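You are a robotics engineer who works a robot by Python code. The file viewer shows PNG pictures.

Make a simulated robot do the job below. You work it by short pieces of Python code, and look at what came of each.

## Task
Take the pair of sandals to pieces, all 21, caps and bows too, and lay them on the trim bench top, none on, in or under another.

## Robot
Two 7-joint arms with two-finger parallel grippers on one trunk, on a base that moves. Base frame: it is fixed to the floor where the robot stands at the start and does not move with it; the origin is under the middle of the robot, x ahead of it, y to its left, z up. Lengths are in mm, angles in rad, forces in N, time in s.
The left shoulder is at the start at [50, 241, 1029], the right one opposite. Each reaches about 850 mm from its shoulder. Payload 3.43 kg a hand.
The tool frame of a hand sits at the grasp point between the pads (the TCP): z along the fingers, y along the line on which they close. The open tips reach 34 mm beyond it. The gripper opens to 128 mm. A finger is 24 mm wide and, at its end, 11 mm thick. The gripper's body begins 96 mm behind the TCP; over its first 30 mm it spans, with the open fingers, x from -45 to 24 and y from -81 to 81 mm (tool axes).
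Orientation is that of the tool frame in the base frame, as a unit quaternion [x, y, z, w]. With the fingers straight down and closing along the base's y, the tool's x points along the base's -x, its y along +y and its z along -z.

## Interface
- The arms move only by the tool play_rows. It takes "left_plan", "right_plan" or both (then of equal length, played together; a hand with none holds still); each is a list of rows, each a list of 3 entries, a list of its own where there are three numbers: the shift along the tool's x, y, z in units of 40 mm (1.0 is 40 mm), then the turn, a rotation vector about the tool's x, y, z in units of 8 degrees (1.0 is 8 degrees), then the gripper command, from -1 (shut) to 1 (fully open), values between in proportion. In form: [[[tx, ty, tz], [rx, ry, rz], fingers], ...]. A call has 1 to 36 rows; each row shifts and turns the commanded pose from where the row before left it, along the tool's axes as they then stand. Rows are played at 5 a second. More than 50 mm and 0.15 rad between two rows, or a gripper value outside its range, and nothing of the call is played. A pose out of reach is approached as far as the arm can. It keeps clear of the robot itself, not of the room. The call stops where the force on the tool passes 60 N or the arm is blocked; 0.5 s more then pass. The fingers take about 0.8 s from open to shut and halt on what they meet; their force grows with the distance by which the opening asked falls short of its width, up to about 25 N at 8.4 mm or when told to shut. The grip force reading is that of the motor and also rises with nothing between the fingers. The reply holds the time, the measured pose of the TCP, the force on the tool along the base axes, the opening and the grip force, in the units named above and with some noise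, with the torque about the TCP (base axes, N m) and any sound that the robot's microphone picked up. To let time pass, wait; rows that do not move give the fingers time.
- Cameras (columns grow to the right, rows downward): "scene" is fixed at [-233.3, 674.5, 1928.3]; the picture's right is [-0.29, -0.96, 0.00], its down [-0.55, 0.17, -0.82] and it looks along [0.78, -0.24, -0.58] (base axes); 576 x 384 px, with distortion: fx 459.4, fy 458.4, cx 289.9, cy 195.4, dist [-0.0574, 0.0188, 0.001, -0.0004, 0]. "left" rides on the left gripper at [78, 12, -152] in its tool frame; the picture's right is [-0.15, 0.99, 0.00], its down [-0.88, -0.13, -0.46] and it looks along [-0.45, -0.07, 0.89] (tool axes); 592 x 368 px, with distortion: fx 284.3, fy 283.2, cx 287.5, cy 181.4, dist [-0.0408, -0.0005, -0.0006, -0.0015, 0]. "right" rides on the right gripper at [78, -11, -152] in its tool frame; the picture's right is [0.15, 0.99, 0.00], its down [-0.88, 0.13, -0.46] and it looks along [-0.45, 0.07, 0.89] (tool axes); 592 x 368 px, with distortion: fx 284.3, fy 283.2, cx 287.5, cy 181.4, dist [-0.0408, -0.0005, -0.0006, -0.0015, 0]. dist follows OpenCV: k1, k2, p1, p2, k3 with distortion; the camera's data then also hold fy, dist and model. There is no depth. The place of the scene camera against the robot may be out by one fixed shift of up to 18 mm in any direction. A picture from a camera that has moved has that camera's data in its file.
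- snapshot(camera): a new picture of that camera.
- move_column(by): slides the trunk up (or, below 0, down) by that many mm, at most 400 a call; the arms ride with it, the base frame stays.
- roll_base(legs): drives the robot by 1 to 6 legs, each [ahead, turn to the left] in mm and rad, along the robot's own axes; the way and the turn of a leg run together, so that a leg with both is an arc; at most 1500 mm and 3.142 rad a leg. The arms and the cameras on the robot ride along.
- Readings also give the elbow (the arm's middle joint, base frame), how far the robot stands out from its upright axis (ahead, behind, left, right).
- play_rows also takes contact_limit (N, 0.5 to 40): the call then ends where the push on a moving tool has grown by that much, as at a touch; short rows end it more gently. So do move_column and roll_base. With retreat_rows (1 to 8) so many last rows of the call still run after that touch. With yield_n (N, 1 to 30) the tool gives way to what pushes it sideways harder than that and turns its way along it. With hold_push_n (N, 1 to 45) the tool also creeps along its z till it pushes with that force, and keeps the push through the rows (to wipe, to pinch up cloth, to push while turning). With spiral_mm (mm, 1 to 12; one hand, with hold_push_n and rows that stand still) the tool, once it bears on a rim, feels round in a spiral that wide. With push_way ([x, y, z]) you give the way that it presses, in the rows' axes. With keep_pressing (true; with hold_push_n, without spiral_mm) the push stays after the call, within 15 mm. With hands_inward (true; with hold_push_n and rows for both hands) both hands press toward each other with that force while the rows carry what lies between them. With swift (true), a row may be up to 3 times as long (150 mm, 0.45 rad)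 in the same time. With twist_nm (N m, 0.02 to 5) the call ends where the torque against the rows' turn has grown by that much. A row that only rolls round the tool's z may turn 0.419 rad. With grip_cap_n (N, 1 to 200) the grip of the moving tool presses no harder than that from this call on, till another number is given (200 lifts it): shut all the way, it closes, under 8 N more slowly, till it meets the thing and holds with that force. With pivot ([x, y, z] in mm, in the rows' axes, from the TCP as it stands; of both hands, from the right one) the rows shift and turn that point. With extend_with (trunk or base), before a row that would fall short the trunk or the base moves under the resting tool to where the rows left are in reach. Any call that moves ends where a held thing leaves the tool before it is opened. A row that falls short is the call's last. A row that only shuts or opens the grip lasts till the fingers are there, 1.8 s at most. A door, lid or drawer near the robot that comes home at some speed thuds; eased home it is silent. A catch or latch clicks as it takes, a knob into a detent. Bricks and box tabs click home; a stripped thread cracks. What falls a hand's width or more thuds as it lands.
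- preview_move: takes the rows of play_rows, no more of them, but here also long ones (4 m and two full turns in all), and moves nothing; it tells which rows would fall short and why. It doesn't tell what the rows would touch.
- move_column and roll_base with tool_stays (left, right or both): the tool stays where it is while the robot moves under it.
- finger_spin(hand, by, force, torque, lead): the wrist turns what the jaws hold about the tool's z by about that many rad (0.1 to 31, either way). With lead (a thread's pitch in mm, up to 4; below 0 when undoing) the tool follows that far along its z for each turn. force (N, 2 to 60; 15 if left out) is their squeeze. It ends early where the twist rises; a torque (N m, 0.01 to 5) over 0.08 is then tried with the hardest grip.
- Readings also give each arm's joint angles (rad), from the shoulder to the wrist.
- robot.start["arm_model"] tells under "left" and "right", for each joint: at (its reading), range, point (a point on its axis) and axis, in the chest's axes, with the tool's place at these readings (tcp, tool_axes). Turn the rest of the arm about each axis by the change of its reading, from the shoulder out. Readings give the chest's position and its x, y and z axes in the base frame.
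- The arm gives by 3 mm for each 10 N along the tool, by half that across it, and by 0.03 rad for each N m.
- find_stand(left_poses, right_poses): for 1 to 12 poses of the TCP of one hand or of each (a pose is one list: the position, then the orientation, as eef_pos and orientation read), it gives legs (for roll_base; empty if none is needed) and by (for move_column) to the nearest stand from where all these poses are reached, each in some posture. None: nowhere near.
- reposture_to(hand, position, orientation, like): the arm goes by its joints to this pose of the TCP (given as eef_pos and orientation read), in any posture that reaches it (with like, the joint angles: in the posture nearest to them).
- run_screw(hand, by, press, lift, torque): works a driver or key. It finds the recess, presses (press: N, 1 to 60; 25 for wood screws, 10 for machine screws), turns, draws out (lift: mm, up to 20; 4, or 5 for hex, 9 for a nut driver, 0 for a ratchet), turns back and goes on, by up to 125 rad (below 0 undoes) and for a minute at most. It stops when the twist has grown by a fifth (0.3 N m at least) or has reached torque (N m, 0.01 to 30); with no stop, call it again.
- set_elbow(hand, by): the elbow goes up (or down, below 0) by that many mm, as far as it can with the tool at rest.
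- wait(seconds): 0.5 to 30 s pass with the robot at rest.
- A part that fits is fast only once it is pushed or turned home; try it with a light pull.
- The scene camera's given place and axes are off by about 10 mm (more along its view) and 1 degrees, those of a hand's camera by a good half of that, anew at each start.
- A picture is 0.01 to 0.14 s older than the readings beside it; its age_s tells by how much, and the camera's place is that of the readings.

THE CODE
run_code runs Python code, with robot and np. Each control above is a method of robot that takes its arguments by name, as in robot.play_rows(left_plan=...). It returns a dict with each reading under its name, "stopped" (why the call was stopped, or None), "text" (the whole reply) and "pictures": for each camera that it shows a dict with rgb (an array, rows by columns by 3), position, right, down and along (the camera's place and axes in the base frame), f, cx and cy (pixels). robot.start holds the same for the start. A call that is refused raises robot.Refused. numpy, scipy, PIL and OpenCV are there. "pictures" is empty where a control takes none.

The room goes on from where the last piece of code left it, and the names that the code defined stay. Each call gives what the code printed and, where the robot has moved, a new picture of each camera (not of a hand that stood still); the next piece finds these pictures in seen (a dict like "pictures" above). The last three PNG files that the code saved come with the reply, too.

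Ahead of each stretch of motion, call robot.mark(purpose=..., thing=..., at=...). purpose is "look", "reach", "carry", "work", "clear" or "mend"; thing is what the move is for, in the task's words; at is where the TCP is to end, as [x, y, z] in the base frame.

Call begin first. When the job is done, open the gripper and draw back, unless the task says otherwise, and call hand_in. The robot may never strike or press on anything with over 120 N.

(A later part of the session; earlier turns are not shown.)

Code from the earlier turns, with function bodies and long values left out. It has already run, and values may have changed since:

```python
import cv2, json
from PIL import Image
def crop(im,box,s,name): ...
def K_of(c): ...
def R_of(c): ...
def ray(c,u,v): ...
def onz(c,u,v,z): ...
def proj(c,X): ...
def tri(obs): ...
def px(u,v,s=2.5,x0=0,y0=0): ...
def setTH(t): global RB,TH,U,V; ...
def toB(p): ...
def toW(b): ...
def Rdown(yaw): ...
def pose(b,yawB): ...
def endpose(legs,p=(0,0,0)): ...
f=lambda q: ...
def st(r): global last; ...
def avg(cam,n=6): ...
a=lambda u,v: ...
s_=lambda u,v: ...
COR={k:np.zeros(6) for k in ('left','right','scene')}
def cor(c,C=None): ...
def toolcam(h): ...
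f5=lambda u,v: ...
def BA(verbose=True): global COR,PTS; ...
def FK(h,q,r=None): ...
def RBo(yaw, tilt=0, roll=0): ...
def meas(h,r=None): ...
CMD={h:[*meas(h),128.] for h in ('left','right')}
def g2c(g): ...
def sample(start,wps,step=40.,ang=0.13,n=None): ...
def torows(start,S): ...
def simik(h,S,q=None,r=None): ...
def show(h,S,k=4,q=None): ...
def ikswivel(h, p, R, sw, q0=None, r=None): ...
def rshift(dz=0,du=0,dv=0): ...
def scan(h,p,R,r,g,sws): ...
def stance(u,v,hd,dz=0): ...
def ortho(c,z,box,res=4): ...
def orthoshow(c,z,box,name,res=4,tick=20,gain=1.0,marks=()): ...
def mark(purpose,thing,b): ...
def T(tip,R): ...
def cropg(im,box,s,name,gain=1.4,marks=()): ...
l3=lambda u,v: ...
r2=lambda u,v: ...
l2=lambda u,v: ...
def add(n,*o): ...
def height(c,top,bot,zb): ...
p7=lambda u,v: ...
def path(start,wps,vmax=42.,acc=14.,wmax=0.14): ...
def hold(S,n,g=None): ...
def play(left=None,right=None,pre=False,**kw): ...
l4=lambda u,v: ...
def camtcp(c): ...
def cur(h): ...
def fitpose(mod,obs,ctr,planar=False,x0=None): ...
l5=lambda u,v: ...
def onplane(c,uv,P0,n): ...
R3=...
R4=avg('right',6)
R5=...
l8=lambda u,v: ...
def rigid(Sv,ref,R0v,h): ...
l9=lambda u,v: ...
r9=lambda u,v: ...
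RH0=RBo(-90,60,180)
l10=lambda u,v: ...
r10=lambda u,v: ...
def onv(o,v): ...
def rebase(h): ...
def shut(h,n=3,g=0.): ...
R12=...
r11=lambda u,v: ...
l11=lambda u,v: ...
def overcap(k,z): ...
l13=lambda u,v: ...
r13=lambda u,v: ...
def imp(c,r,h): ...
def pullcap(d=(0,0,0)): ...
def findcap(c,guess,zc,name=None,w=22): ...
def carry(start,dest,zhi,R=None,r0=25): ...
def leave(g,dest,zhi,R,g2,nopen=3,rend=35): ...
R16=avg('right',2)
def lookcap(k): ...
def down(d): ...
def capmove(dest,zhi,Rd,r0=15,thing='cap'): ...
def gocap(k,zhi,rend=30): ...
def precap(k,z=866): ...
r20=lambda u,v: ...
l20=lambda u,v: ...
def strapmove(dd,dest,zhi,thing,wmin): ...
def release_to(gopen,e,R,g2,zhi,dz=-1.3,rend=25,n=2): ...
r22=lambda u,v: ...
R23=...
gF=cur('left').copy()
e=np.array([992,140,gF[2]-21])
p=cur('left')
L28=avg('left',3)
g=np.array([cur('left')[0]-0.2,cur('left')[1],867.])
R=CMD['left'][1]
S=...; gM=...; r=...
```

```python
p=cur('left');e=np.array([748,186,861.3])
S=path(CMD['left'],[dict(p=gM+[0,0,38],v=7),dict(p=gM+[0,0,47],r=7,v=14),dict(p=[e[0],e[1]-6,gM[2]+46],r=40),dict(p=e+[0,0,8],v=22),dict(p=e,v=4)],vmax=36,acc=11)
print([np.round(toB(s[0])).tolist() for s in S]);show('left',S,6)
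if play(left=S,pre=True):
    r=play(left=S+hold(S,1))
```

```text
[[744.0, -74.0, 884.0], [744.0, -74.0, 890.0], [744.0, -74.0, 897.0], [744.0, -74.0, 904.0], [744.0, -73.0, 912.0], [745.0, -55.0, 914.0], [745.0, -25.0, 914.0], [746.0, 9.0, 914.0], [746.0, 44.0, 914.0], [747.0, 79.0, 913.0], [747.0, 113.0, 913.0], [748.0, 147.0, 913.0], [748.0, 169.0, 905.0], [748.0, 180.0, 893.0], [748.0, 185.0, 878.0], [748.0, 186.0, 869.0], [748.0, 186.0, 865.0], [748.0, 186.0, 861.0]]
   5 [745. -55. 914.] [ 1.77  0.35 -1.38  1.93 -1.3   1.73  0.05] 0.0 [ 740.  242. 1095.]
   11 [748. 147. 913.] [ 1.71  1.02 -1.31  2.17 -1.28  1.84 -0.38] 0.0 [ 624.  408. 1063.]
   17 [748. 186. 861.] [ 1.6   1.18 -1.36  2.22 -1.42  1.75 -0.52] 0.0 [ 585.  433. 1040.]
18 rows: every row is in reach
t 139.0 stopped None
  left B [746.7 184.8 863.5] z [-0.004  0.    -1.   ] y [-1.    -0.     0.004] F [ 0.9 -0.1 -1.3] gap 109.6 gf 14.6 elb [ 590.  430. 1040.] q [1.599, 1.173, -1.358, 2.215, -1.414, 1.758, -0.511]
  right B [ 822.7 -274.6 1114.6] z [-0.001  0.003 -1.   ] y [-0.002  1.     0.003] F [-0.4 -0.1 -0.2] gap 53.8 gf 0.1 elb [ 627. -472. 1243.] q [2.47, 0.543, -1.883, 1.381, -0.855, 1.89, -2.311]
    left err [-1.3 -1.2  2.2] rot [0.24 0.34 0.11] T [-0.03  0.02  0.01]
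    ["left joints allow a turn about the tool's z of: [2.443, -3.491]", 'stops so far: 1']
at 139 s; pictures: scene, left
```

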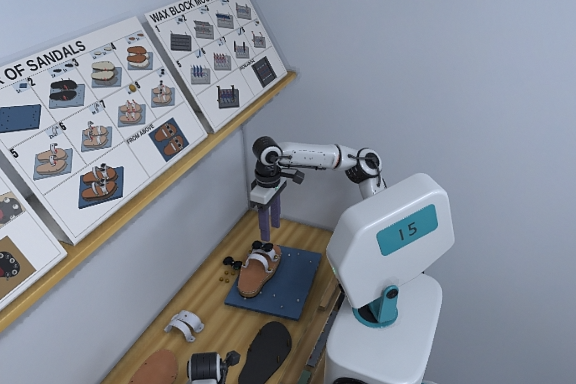

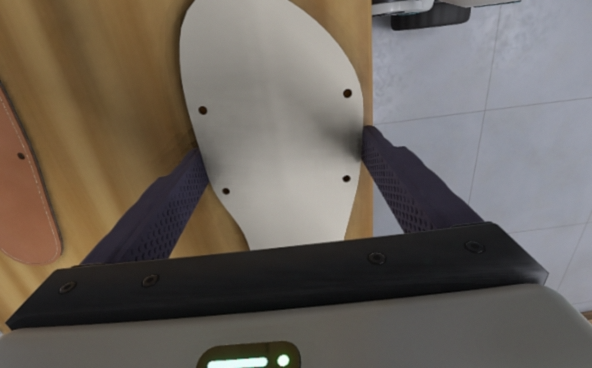

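```python
zF=868.6
for nm,c,g in (('FIo',R16,[955,-322]),('FTo',R16,[962,-381]),('FIo',R12,[955,-322]),('FTo',R12,[962,-381]),('FIi',R4,[866,-334]),('FIi',R5,[866,-334]),('FIi',R3,[866,-334]),('FTi',R3,[871,-393]),('FIi',R23,[866,-334]),('FTi',R23,[871,-393])):
    try: X,s=findcap(c,g,zF);print(nm,np.round(X,1),round(s,2))
    except Exception as ex_: print(nm,'fail')
# outline and centre of area from the bare black sole
Sx=avg('scene',6);orthoshow(cor(Sx),824,(670,820,-200,70),'a.png',4,gain=1.4)
o=ortho(cor(Sx),824,(670,820,-200,70),4).astype(float);m=(o.sum(2)<190)&(o[...,0]-o[...,2]<22)
import scipy.ndimage as ndi
lab,n=ndi.label(m);m=ndi.binary_fill_holes(lab==np.argmax(np.bincount(lab.ravel())[1:])+1);yy,xx=np.nonzero(m)
print('centroid',820-yy.mean()/4,70-xx.mean()/4,'v range',70-xx.min()/4,70-xx.max()/4,'u range',820-yy.max()/4,820-yy.min()/4)
```

```text
FIo [ 955.7 -318.4  868.6] 0.23
FTo [ 963.5 -380.4  868.6] 0.23
FIo [ 953.5 -318.8  868.6] 0.25
FTo [ 964.  -379.   868.6] 0.24
FIi [ 867.3 -331.8  868.6] 0.23
FIi [ 866.1 -331.2  868.6] 0.26
FIi [ 866.3 -331.1  868.6] 0.21
FTi [ 871.7 -390.9  868.6] 0.23
FIi [ 866.8 -331.7  868.6] 0.23
FTi [ 872.6 -391.7  868.6] 0.23
centroid 743.8112853391953 -47.47694144226659 v range 70.0 -183.75 u range 670.25 820.0
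at 139 s; pictures: a.png
```

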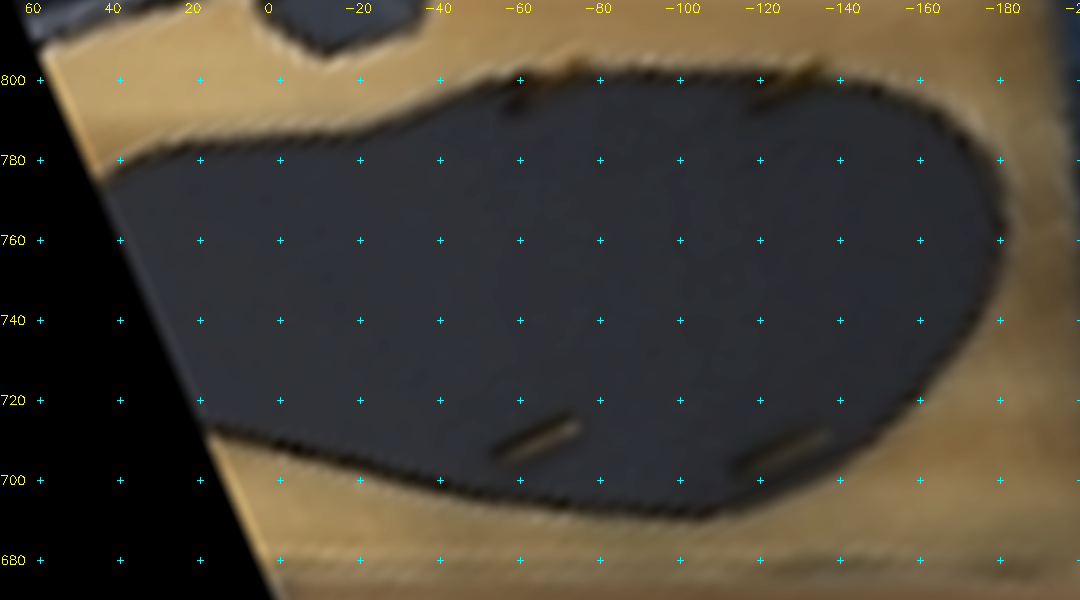

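```python
RHF=RBo(7.0-90,60,180);axF=np.array([np.sin(np.radians(7.6)),-np.cos(np.radians(7.6)),0])
gFar=np.array([910.6,-325,849.5])+19.3*axF-[2,0,0]
p=cur('left')+[0,0,-1.6];R=CMD['left'][1]
S=[(toW(p),R,0.)]+[(toW(p),R,122.)]*3
pre=gFar-115*axF+[0,0,17]
S+=path(S[-1],[dict(p=p+[0,0,20],v=14),dict(p=p+[5,-8,52],r=25),dict(p=T(gFar-290*axF+[0,0,45],RHF),R=RHF,r=70,g=121),dict(p=T(pre,RHF))])
print([np.round(toB(s[0]+34*s[1][:,2])).tolist() for s in S]);show('left',S,4)
if play(left=S,pre=True):
    mark('reach','far sandal',T(gFar,RHF));r=play(left=S)
    L30=avg('left',4);orthoshow(cor(L30),860,(820,1020,-420,-200),'a.png',5,gain=1.3);cropg(L30['rgb'],(130,0,450,260),4,'b.png')
    t,Rt=camtcp(L30);print(toB(t+34*Rt[:,2]),pre)
```

```text
[[748.0, 186.0, 826.0], [748.0, 186.0, 826.0], [748.0, 186.0, 826.0], [748.0, 186.0, 826.0], [748.0, 186.0, 838.0], [749.0, 184.0, 854.0], [755.0, 174.0, 873.0], [769.0, 145.0, 878.0], [785.0, 114.0, 879.0], [800.0, 82.0, 881.0], [816.0, 51.0, 883.0], [832.0, 21.0, 885.0], [848.0, -10.0, 889.0], [862.0, -42.0, 891.0], [873.0, -77.0, 890.0], [880.0, -114.0, 885.0], [886.0, -155.0, 879.0], [891.0, -193.0, 873.0], [894.0, -218.0, 868.0], [896.0, -230.0, 866.0]]
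   3 [748. 186. 860.] [ 1.59  1.18 -1.36  2.22 -1.42  1.74 -0.52] 0.0 [ 585.  433. 1040.]
   7 [769. 150. 912.] [ 1.66  1.09 -1.28  2.1  -1.28  1.74 -0.5 ] 0.1 [ 606.  421. 1053.]
   11 [830.  42. 912.] [ 1.44  1.03 -1.22  1.96 -1.17  1.23 -0.59] 0.2 [ 623.  411. 1018.]
   15 [877. -85. 902.] [ 1.28  0.77 -1.24  1.82 -1.2   0.82 -0.62] 0.0 [676. 357. 972.]
   19 [ 892. -201.  884.] [ 1.34  0.44 -1.36  1.63 -1.39  0.7  -0.45] 0.2 [731. 268. 969.]
20 rows: every row is in reach
t 143.7 stopped None
  left B [ 892.1 -201.   882. ] z [ 0.105 -0.856 -0.507] y [-0.993 -0.122  0.001] F [ 0.1 -0.3 -0.1] gap 121.5 gf 0.1 elb [733. 263. 970.] q [1.346, 0.433, -1.363, 1.627, -1.386, 0.709, -0.447]
  right B [ 822.6 -274.5 1114.6] z [-0.001  0.003 -1.   ] y [-0.002  1.     0.003] F [-0.2 -0.3  0.4] gap 53.8 gf 0.1 elb [ 625. -472. 1242.] q [2.471, 0.539, -1.883, 1.375, -0.855, 1.894, -2.311]
    left err [-0.3 -0.1 -1.5] rot [ 0.46  0.1  -0.  ] T [ 0.02 -0.05 -0.01]
    ["left joints allow a turn about the tool's z of: [2.443, -5.236]", 'stops so far: 1']
[ 898.04481736 -229.77382885  864.1181736 ] [ 895.94306345 -230.1406728   866.5       ]
at 144 s; pictures: scene, left, a.png, b.png
```

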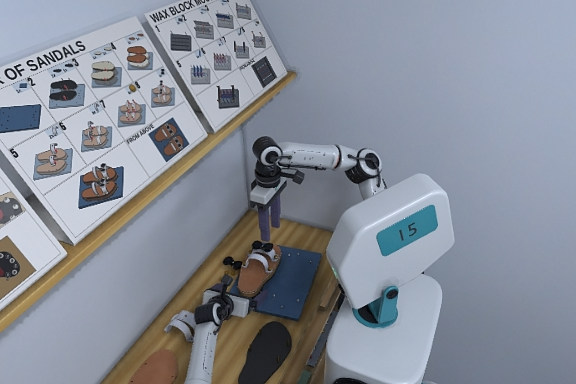

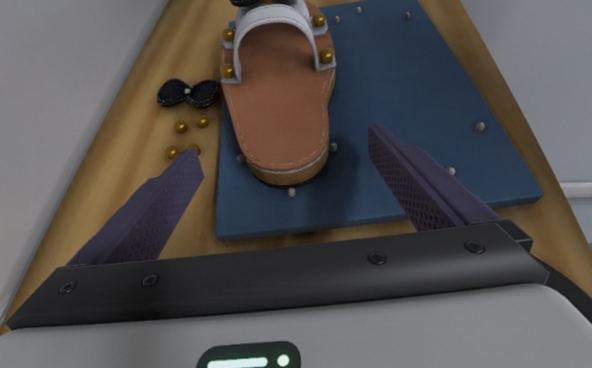

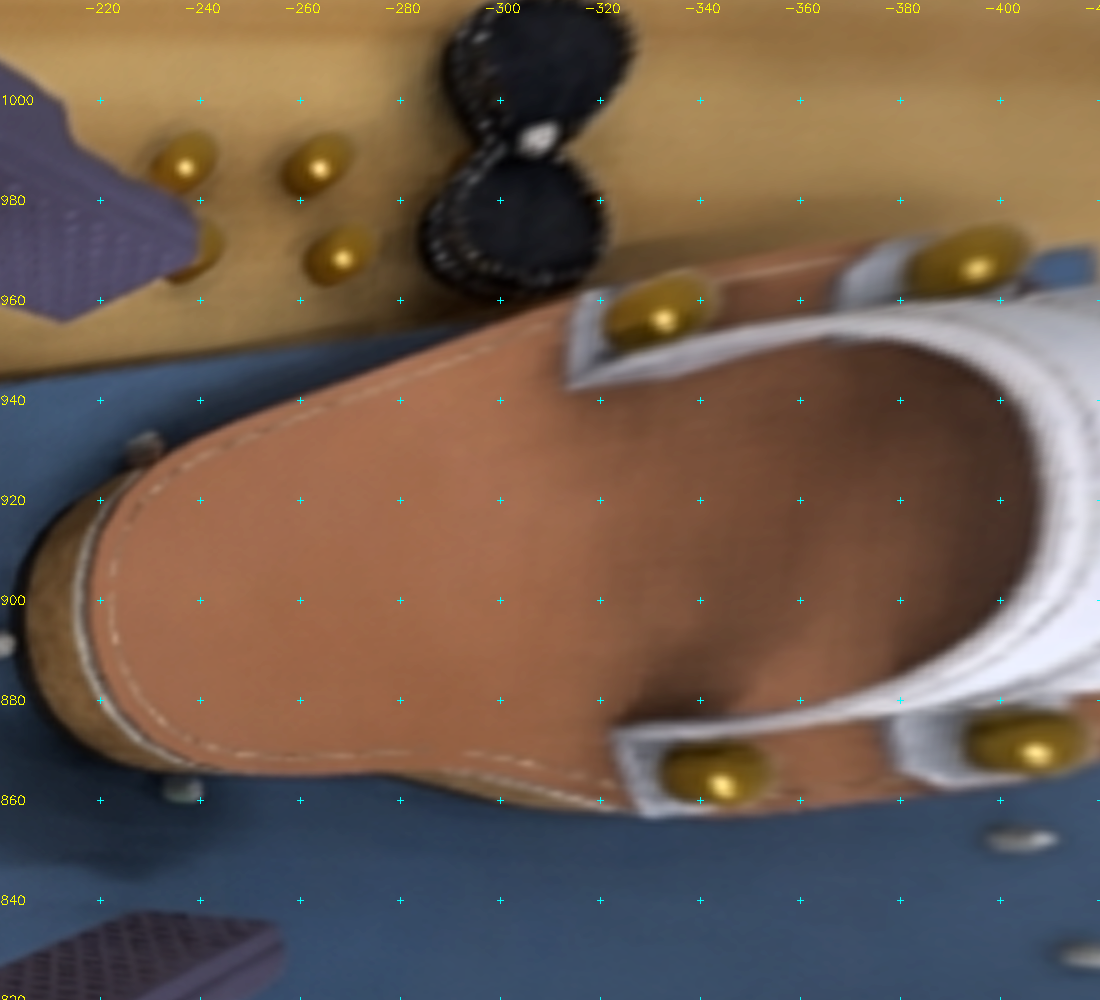

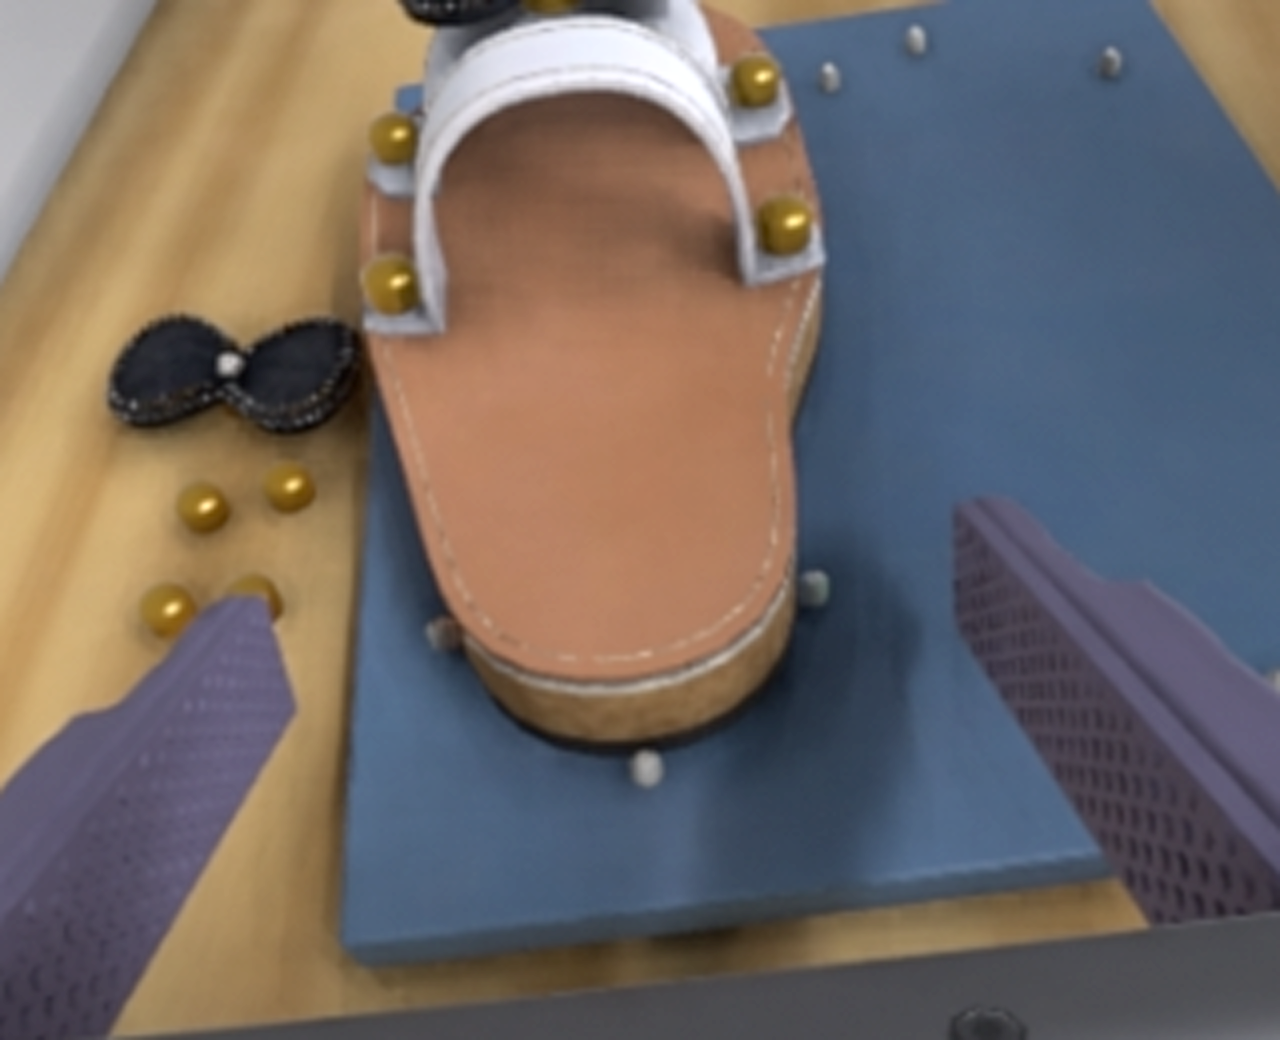

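```python
p=cur('left');g=p+[14.0,-114.5,-15.3]
S=path(CMD['left'],[dict(p=g+[-6.3,48,7],g=120,r=20,v=30),dict(p=g,v=18)])
r=play(left=S,grip_cap_n=200)
L31=avg('left',4);cropg(L31['rgb'],(130,0,450,260),4,'b.png');t,Rt=camtcp(L31);orthoshow(cor(L31),860,(820,1020,-440,-260),'a.png',5,gain=1.3,marks=[toB(t+Rt@[11.5,y,34]) for y in (-60,60)]);print(toB(t+34*Rt[:,2]))
```

```text
t 145.4 stopped None
  left B [ 906.5 -317.1  867.1] z [ 0.108 -0.858 -0.503] y [-0.992 -0.125  0.001] F [ 0.2 -0.6 -0.2] gap 120.8 gf 0.1 elb [751. 155. 966.] q [1.351, 0.072, -1.407, 1.286, -1.45, 0.653, -0.431]
  right B [ 822.7 -274.4 1114.6] z [-0.001  0.003 -1.   ] y [-0.002  1.     0.003] F [-0.4 -0.9  0.2] gap 53.8 gf 0.1 elb [ 625. -472. 1242.] q [2.471, 0.539, -1.883, 1.375, -0.855, 1.894, -2.311]
    left err [ 0.1 -1.7 -1.1] rot [0.18 0.1  0.19] T [ 0.02 -0.01  0.03]
    ["left joints allow a turn about the tool's z of: [2.443, -5.061]", 'stops so far: 1']
[ 913.51791259 -345.16717859  848.89921245]
at 145 s; pictures: scene, left, b.png, a.png
```

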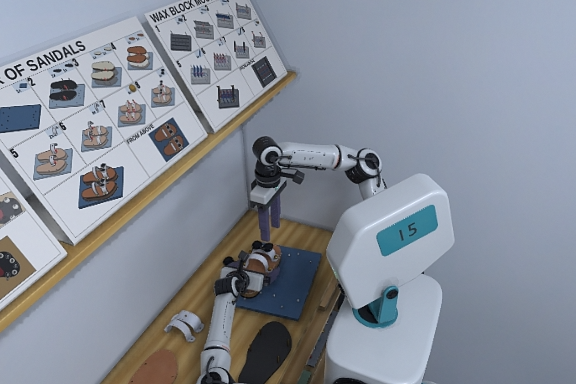

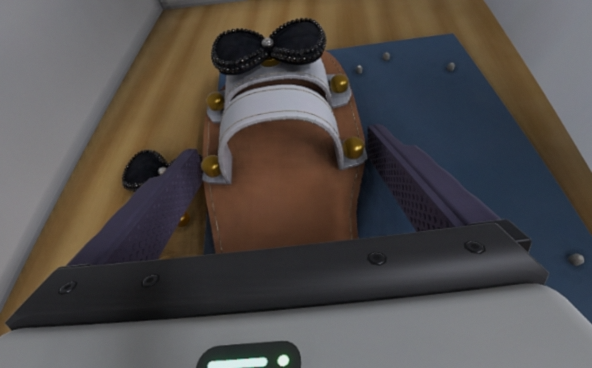

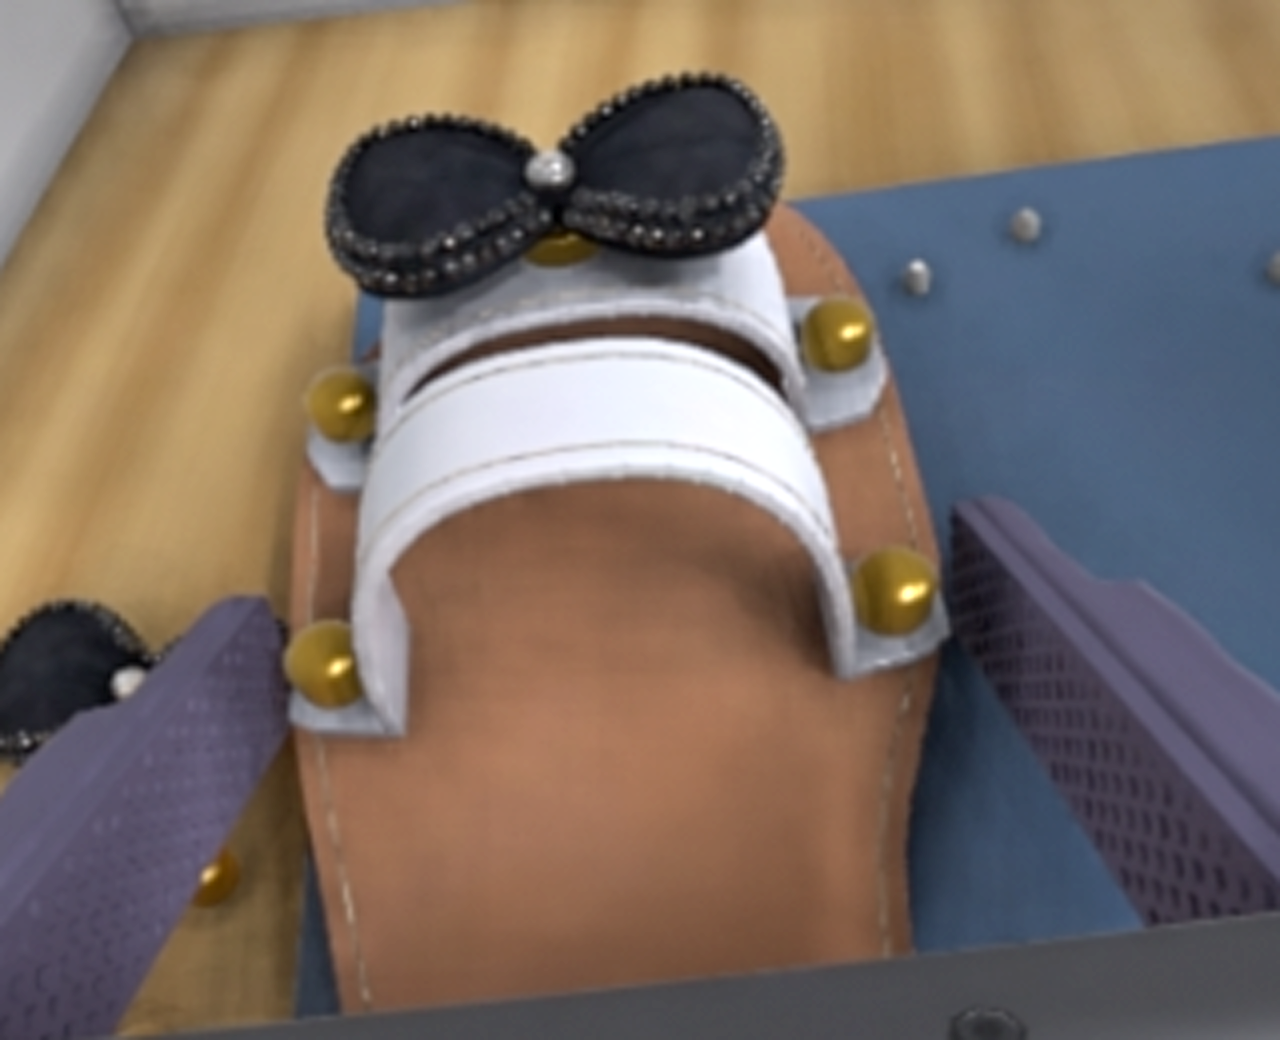

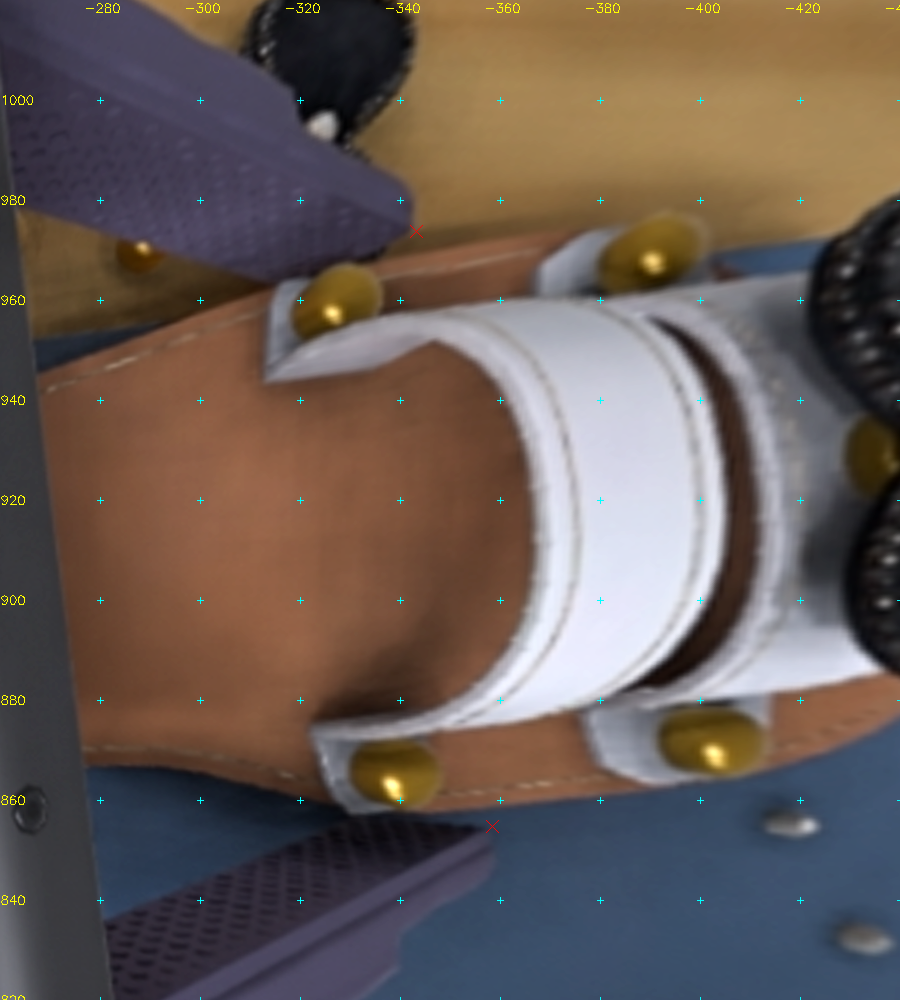

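```python
p=cur('left')+[-1.9,-0.2,0];R=CMD['left'][1]
mark('carry','far sandal',T([872,-58,836],RH0))
S=[(toW(p),R,114.)]+[(toW(p),R,0.)]*3;S+=path(S[-1],[dict(p=p+[0,0,19],v=7)])
r=play(left=S+hold(S,1))
L32=avg('left',4);cropg(L32['rgb'],(130,0,450,260),4,'b.png')
l31=lambda u,v:(L31,*px(u,v,4,130,0))
MODF={n:onz(cor(L31),*l31(*uv)[1:],z) for n,uv,z in (('Io',(329,664),868.6),('Ii',(896,590),868.6),('To',(342,405),868.6),('Ti',(838,335),868.6),('pearl',(549,170),911))};print({k:np.round(toB(v),1) for k,v in MODF.items()})
```

```text
t 147.2 stopped None
  left B [ 905.8 -317.   886. ] z [ 0.108 -0.855 -0.508] y [-0.992 -0.127  0.001] F [-0.5  0.1 -2.7] gap 108.9 gf 24.7 elb [755. 159. 981.] q [1.408, 0.077, -1.421, 1.302, -1.424, 0.661, -0.394]
  right B [ 822.7 -274.6 1114.7] z [-0.001  0.003 -1.   ] y [-0.002  1.     0.003] F [-0.8 -0.3 -0.8] gap 53.8 gf 0.0 elb [ 626. -473. 1242.] q [2.471, 0.539, -1.883, 1.372, -0.853, 1.897, -2.313]
    left err [ 1.4 -1.4 -1.2] rot [0.5  0.14 0.27] T [0.06 0.02 0.02]
    ["left joints allow a turn about the tool's z of: [2.618, -4.887]", 'stops so far: 1']
{'Io': array([ 954.7, -321. ,  868.6]), 'Ii': array([ 866.1, -332.3,  868.6]), 'To': array([ 964.2, -380.4,  868.6]), 'Ti': array([ 872.3, -391.6,  868.6]), 'pearl': array([ 917.1, -381.8,  911. ])}
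at 147 s; pictures: scene, left, b.png
```

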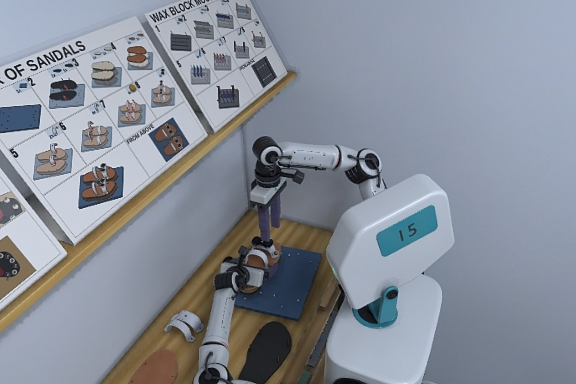

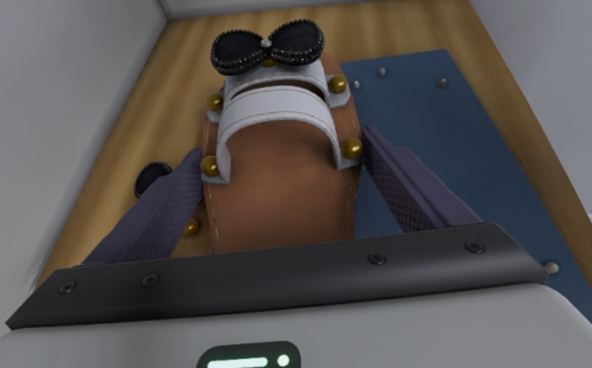

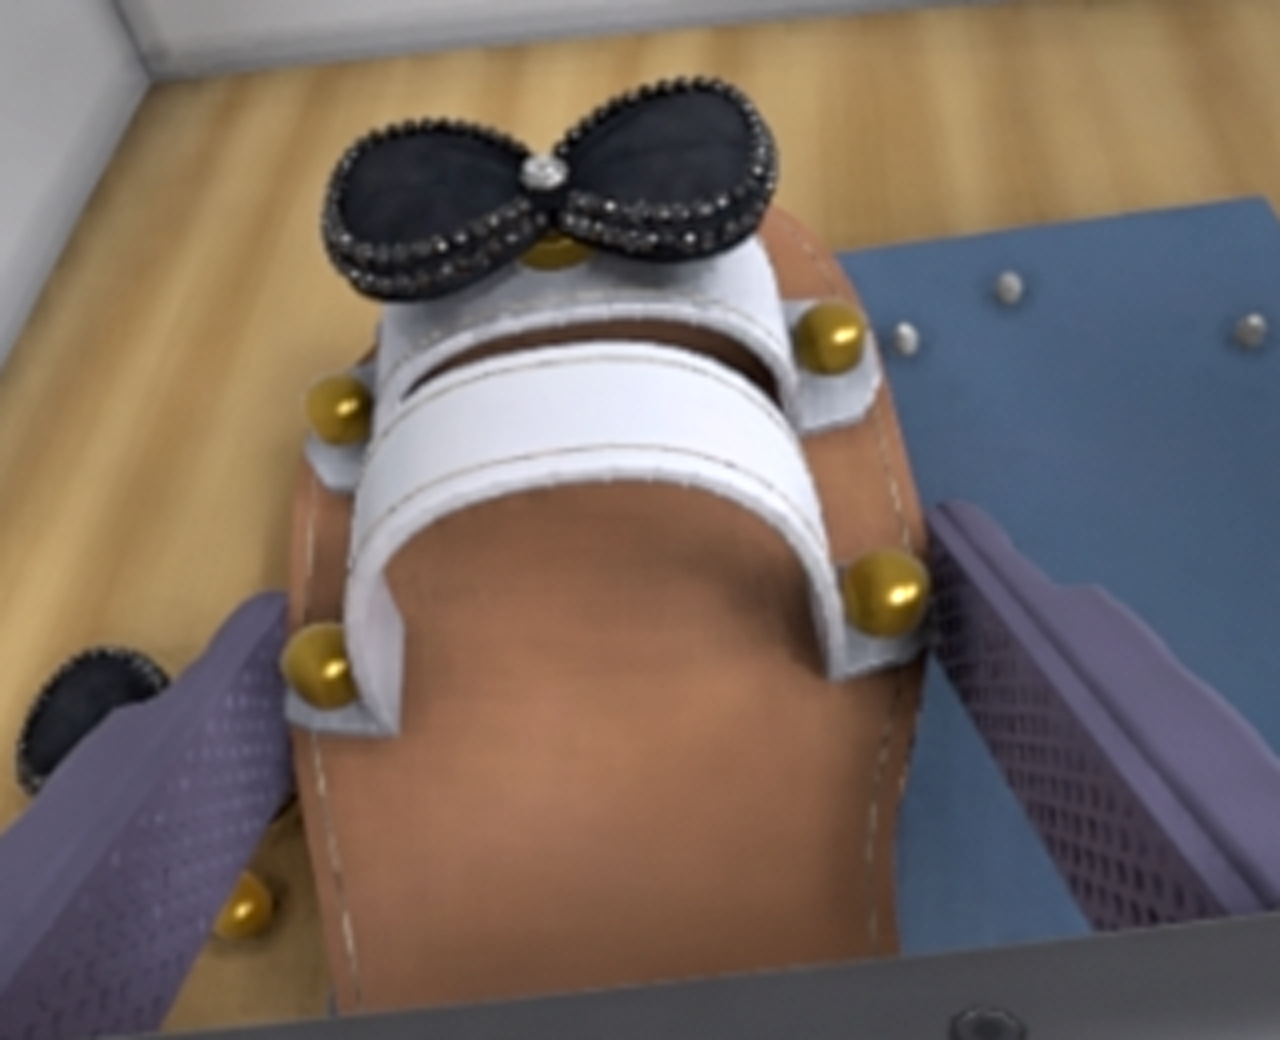

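```python
import inspect
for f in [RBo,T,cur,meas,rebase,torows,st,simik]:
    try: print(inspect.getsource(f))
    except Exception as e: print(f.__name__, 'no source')
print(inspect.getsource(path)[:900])
cs=avg('scene',6);cl=avg('left',4);cr=avg('right',4)
Image.fromarray(cv2.resize(cs['rgb'],None,fx=2,fy=2,interpolation=cv2.INTER_CUBIC)).save('a.png')
Image.fromarray(cv2.resize(cl['rgb'],None,fx=2,fy=2,interpolation=cv2.INTER_CUBIC)).save('b.png')
Image.fromarray(cv2.resize(cr['rgb'],None,fx=2,fy=2,interpolation=cv2.INTER_CUBIC)).save('c.png')
print(cur('left'),cur('right'))
```

```text
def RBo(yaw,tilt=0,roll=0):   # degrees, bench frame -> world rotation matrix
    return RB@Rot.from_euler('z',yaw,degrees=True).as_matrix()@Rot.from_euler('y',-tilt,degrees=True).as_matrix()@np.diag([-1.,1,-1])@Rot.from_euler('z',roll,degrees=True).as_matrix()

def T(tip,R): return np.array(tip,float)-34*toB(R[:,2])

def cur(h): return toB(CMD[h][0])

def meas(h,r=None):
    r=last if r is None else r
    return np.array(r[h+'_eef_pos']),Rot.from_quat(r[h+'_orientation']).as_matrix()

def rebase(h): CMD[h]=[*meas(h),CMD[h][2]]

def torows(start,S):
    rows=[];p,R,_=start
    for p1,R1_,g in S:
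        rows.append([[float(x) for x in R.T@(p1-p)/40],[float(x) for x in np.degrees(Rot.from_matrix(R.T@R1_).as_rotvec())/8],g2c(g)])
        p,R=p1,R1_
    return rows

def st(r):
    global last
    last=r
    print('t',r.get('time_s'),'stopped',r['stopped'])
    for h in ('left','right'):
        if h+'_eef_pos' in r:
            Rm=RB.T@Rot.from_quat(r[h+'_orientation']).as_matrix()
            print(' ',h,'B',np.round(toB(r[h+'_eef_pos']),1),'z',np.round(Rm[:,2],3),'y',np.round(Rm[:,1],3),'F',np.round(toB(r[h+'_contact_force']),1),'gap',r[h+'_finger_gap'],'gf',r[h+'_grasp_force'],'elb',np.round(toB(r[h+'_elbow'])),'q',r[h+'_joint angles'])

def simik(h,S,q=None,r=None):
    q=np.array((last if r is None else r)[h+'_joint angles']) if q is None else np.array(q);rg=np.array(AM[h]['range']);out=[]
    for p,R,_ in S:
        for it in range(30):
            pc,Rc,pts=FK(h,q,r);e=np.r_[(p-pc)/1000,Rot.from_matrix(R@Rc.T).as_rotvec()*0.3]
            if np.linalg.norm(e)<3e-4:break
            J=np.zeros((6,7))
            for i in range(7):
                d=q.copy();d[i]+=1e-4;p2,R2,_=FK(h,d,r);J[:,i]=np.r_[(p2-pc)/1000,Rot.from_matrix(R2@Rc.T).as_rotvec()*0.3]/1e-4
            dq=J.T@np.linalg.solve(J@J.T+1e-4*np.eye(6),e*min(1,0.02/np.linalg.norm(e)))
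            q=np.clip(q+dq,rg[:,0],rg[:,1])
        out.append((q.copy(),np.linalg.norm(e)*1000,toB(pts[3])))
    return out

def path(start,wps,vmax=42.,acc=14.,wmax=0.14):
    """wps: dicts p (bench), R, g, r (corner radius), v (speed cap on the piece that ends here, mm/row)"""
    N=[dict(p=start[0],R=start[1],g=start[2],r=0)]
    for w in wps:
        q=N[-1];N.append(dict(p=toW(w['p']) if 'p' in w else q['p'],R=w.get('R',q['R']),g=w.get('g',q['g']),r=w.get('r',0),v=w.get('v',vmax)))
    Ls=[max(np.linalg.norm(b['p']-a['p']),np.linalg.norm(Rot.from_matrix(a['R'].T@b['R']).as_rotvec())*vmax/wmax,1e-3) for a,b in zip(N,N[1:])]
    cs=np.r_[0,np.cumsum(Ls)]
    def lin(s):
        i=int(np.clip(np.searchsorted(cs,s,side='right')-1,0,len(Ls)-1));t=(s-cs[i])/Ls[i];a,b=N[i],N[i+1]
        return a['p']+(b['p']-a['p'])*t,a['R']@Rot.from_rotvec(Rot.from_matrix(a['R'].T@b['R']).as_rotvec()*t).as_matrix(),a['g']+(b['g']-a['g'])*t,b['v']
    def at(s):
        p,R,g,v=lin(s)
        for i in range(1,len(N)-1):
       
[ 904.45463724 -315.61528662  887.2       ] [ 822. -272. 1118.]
at 147 s; pictures: a.png, b.png, c.png
```

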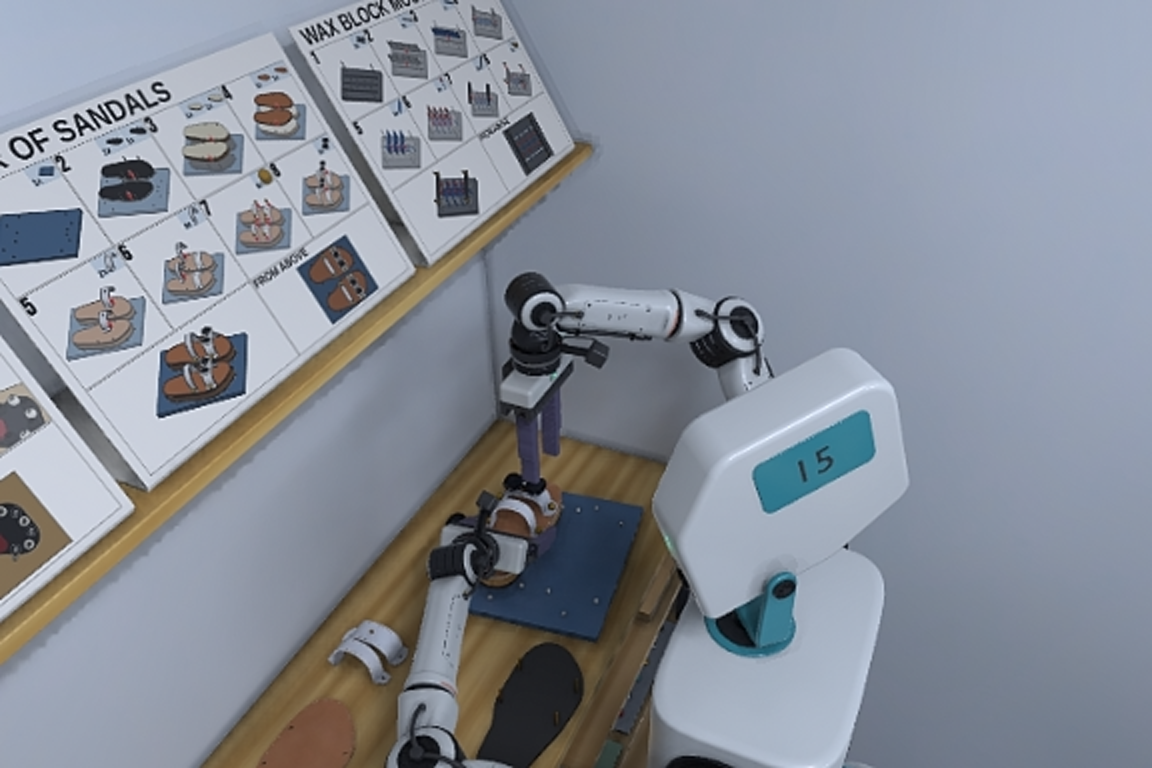

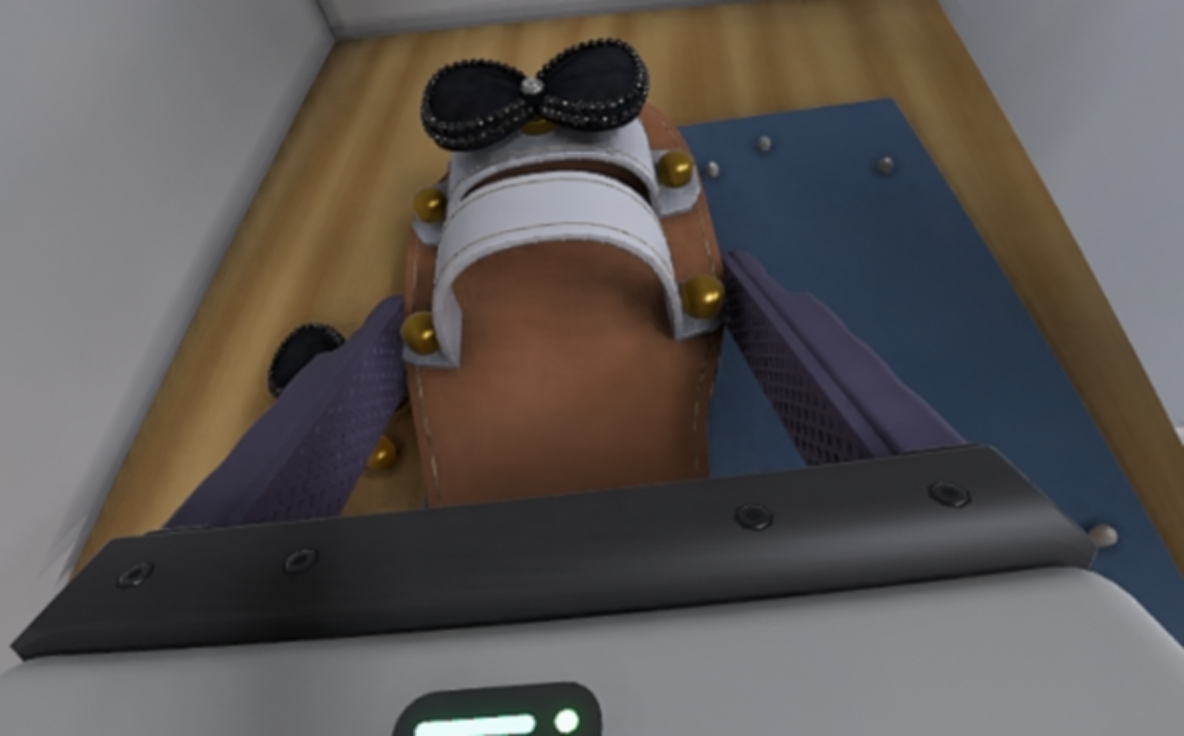

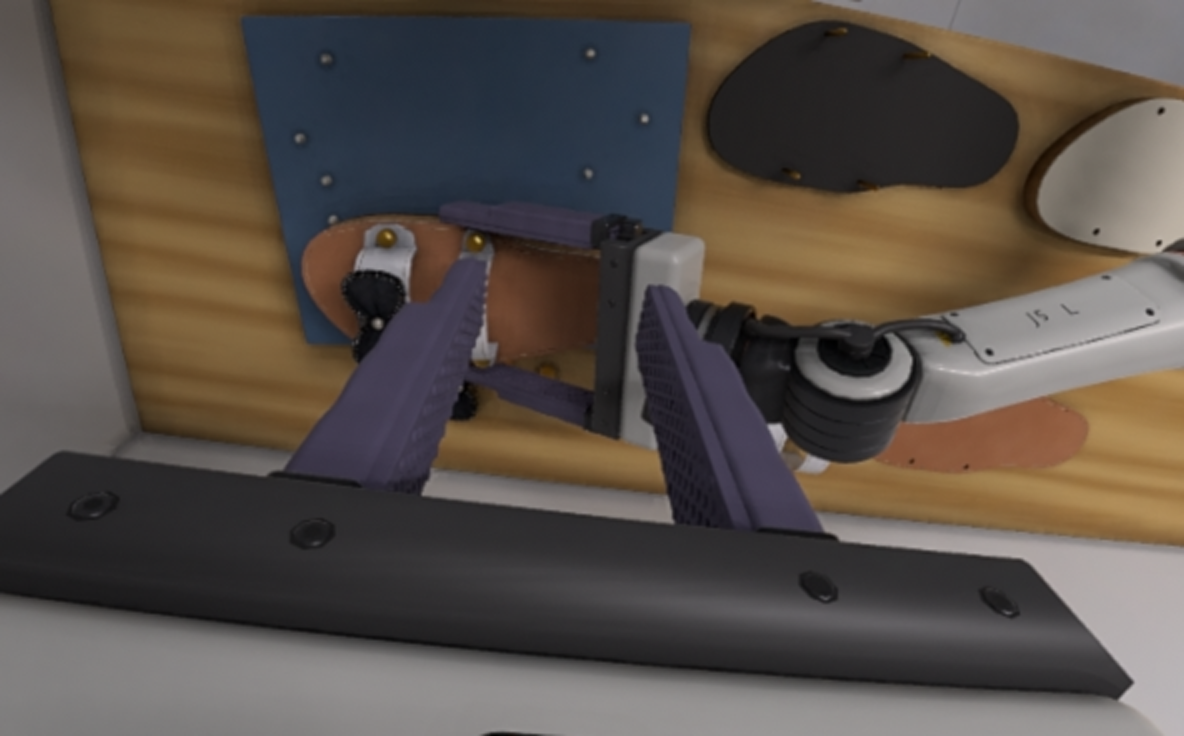

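```python
orthoshow(cor(cr),820,(660,1100,-300,200),'a.png',res=2,tick=40,gain=1.4)
orthoshow(cor(cs) if 'scene' in COR else cs,820,(660,1120,-300,400),'b.png',res=1.5,tick=40,gain=1.3)
RH1=RBo(-90.5,60,180)
e=T([872,-61.5,0],RH1);e[2]=860
print(e)
S=path(CMD['left'],[dict(p=[874,-120,886],R=RH1,r=70),dict(p=[e[0],e[1],882],r=20),dict(p=e,v=10)],vmax=32,acc=8)
play(left=S,pre=True);show('left',S,3)
```

```text
[872.25695165 -32.05625744 860.        ]
14 rows: every row is in reach
   2 [ 897. -267.  887.] [ 1.38  0.23 -1.39  1.45 -1.38  0.7  -0.46] 0.0 [749. 206. 975.]
   5 [ 882. -171.  886.] [ 1.31  0.5  -1.3   1.64 -1.24  0.81 -0.65] 0.0 [721. 286. 962.]
   8 [873. -80. 884.] [ 1.23  0.73 -1.2   1.72 -1.08  0.94 -0.85] 0.1 [679. 348. 956.]
   11 [872. -35. 874.] [ 1.18  0.84 -1.16  1.72 -1.01  1.   -0.96] 0.1 [656. 372. 953.]
   13 [872. -32. 860.] [ 1.15  0.84 -1.16  1.71 -1.01  0.99 -0.99] 0.1 [652. 373. 947.]
at 147 s; pictures: scene, a.png, b.png
```

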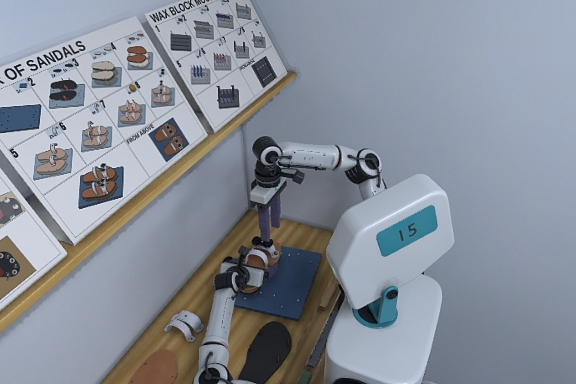

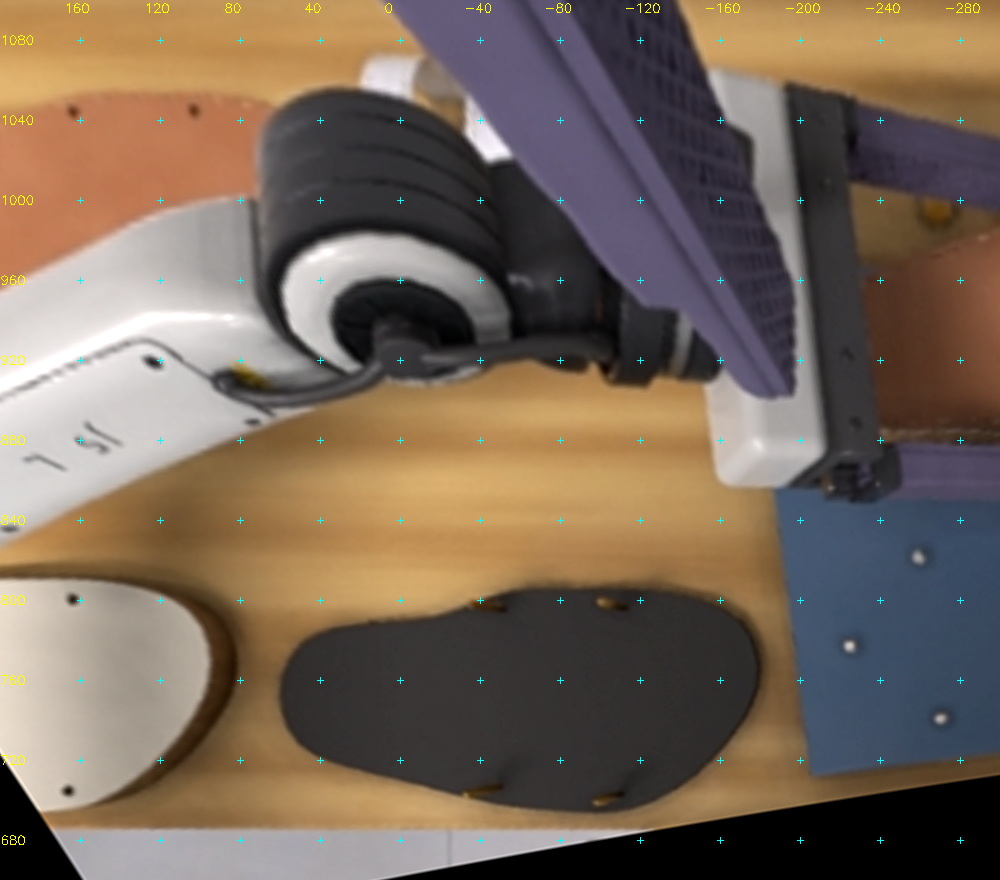

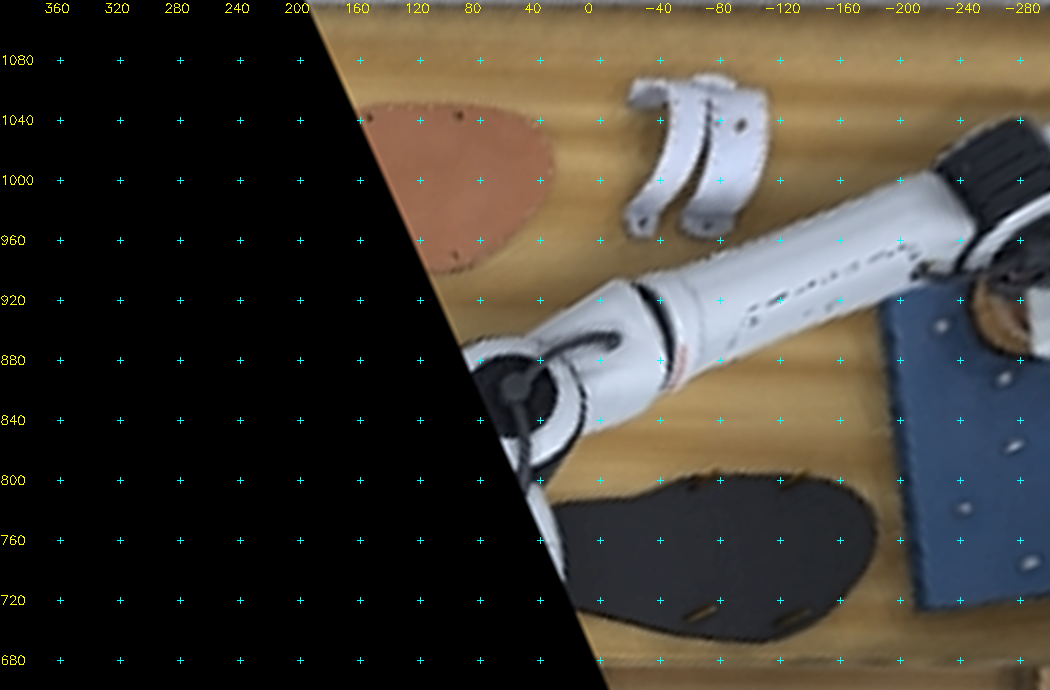

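```python
e=T([876,-61.5,0],RH1);e[2]=860
mark('carry','far sandal',e-[0,0,5])
S=path(CMD['left'],[dict(p=[878,-120,886],R=RH1,r=70),dict(p=[e[0],e[1],882],r=20),dict(p=e,v=10)],vmax=32,acc=8)
r=play(left=S)
if r['stopped'] is None and r['left_finger_gap']>100:
    r=play(left=path(CMD['left'],[dict(p=e-[0,0,7],v=2)]),contact_limit=4)
```

```text
t 150.4 stopped None
  left B [874.6 -34.  860.5] z [-0.004 -0.864 -0.504] y [-1.     0.005  0.   ] F [-0.4 -0.3 -2.7] gap 108.9 gf 25.0 elb [653. 372. 949.] q [1.155, 0.834, -1.164, 1.705, -1.025, 0.991, -0.983]
  right B [ 823.  -274.4 1114.4] z [-0.001  0.003 -1.   ] y [-0.002  1.     0.003] F [ 0.  -0.4  0.9] gap 53.8 gf 0.0 elb [ 621. -472. 1240.] q [2.471, 0.539, -1.883, 1.375, -0.855, 1.894, -2.313]
    left err [-1.6 -1.9  0.5] rot [0.28 0.   0.21] T [ 0.07 -0.05 -0.01]
    ["left joints allow a turn about the tool's z of: [2.094, -4.887]", 'stops so far: 1']
t 151.5 stopped None
  left B [876.3 -33.7 853.1] z [-0.005 -0.862 -0.506] y [-1.     0.005  0.001] F [ 0.1  1.  -3.1] gap 108.9 gf 25.2 elb [653. 370. 945.] q [1.141, 0.831, -1.168, 1.7, -1.03, 0.984, -0.997]
  right B [ 822.8 -274.6 1114.5] z [-0.001  0.003 -1.   ] y [-0.002  1.     0.003] F [-0.2 -0.2  0.3] gap 53.8 gf 0.0 elb [ 621. -472. 1240.] q [2.471, 0.539, -1.883, 1.375, -0.855, 1.894, -2.313]
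    left err [ 0.  -1.7  0.1] rot [0.43 0.06 0.23] T [ 0.1   0.01 -0.02]
    ["left joints allow a turn about the tool's z of: [2.094, -4.887]", 'stops so far: 1']
at 152 s; pictures: scene, left
```

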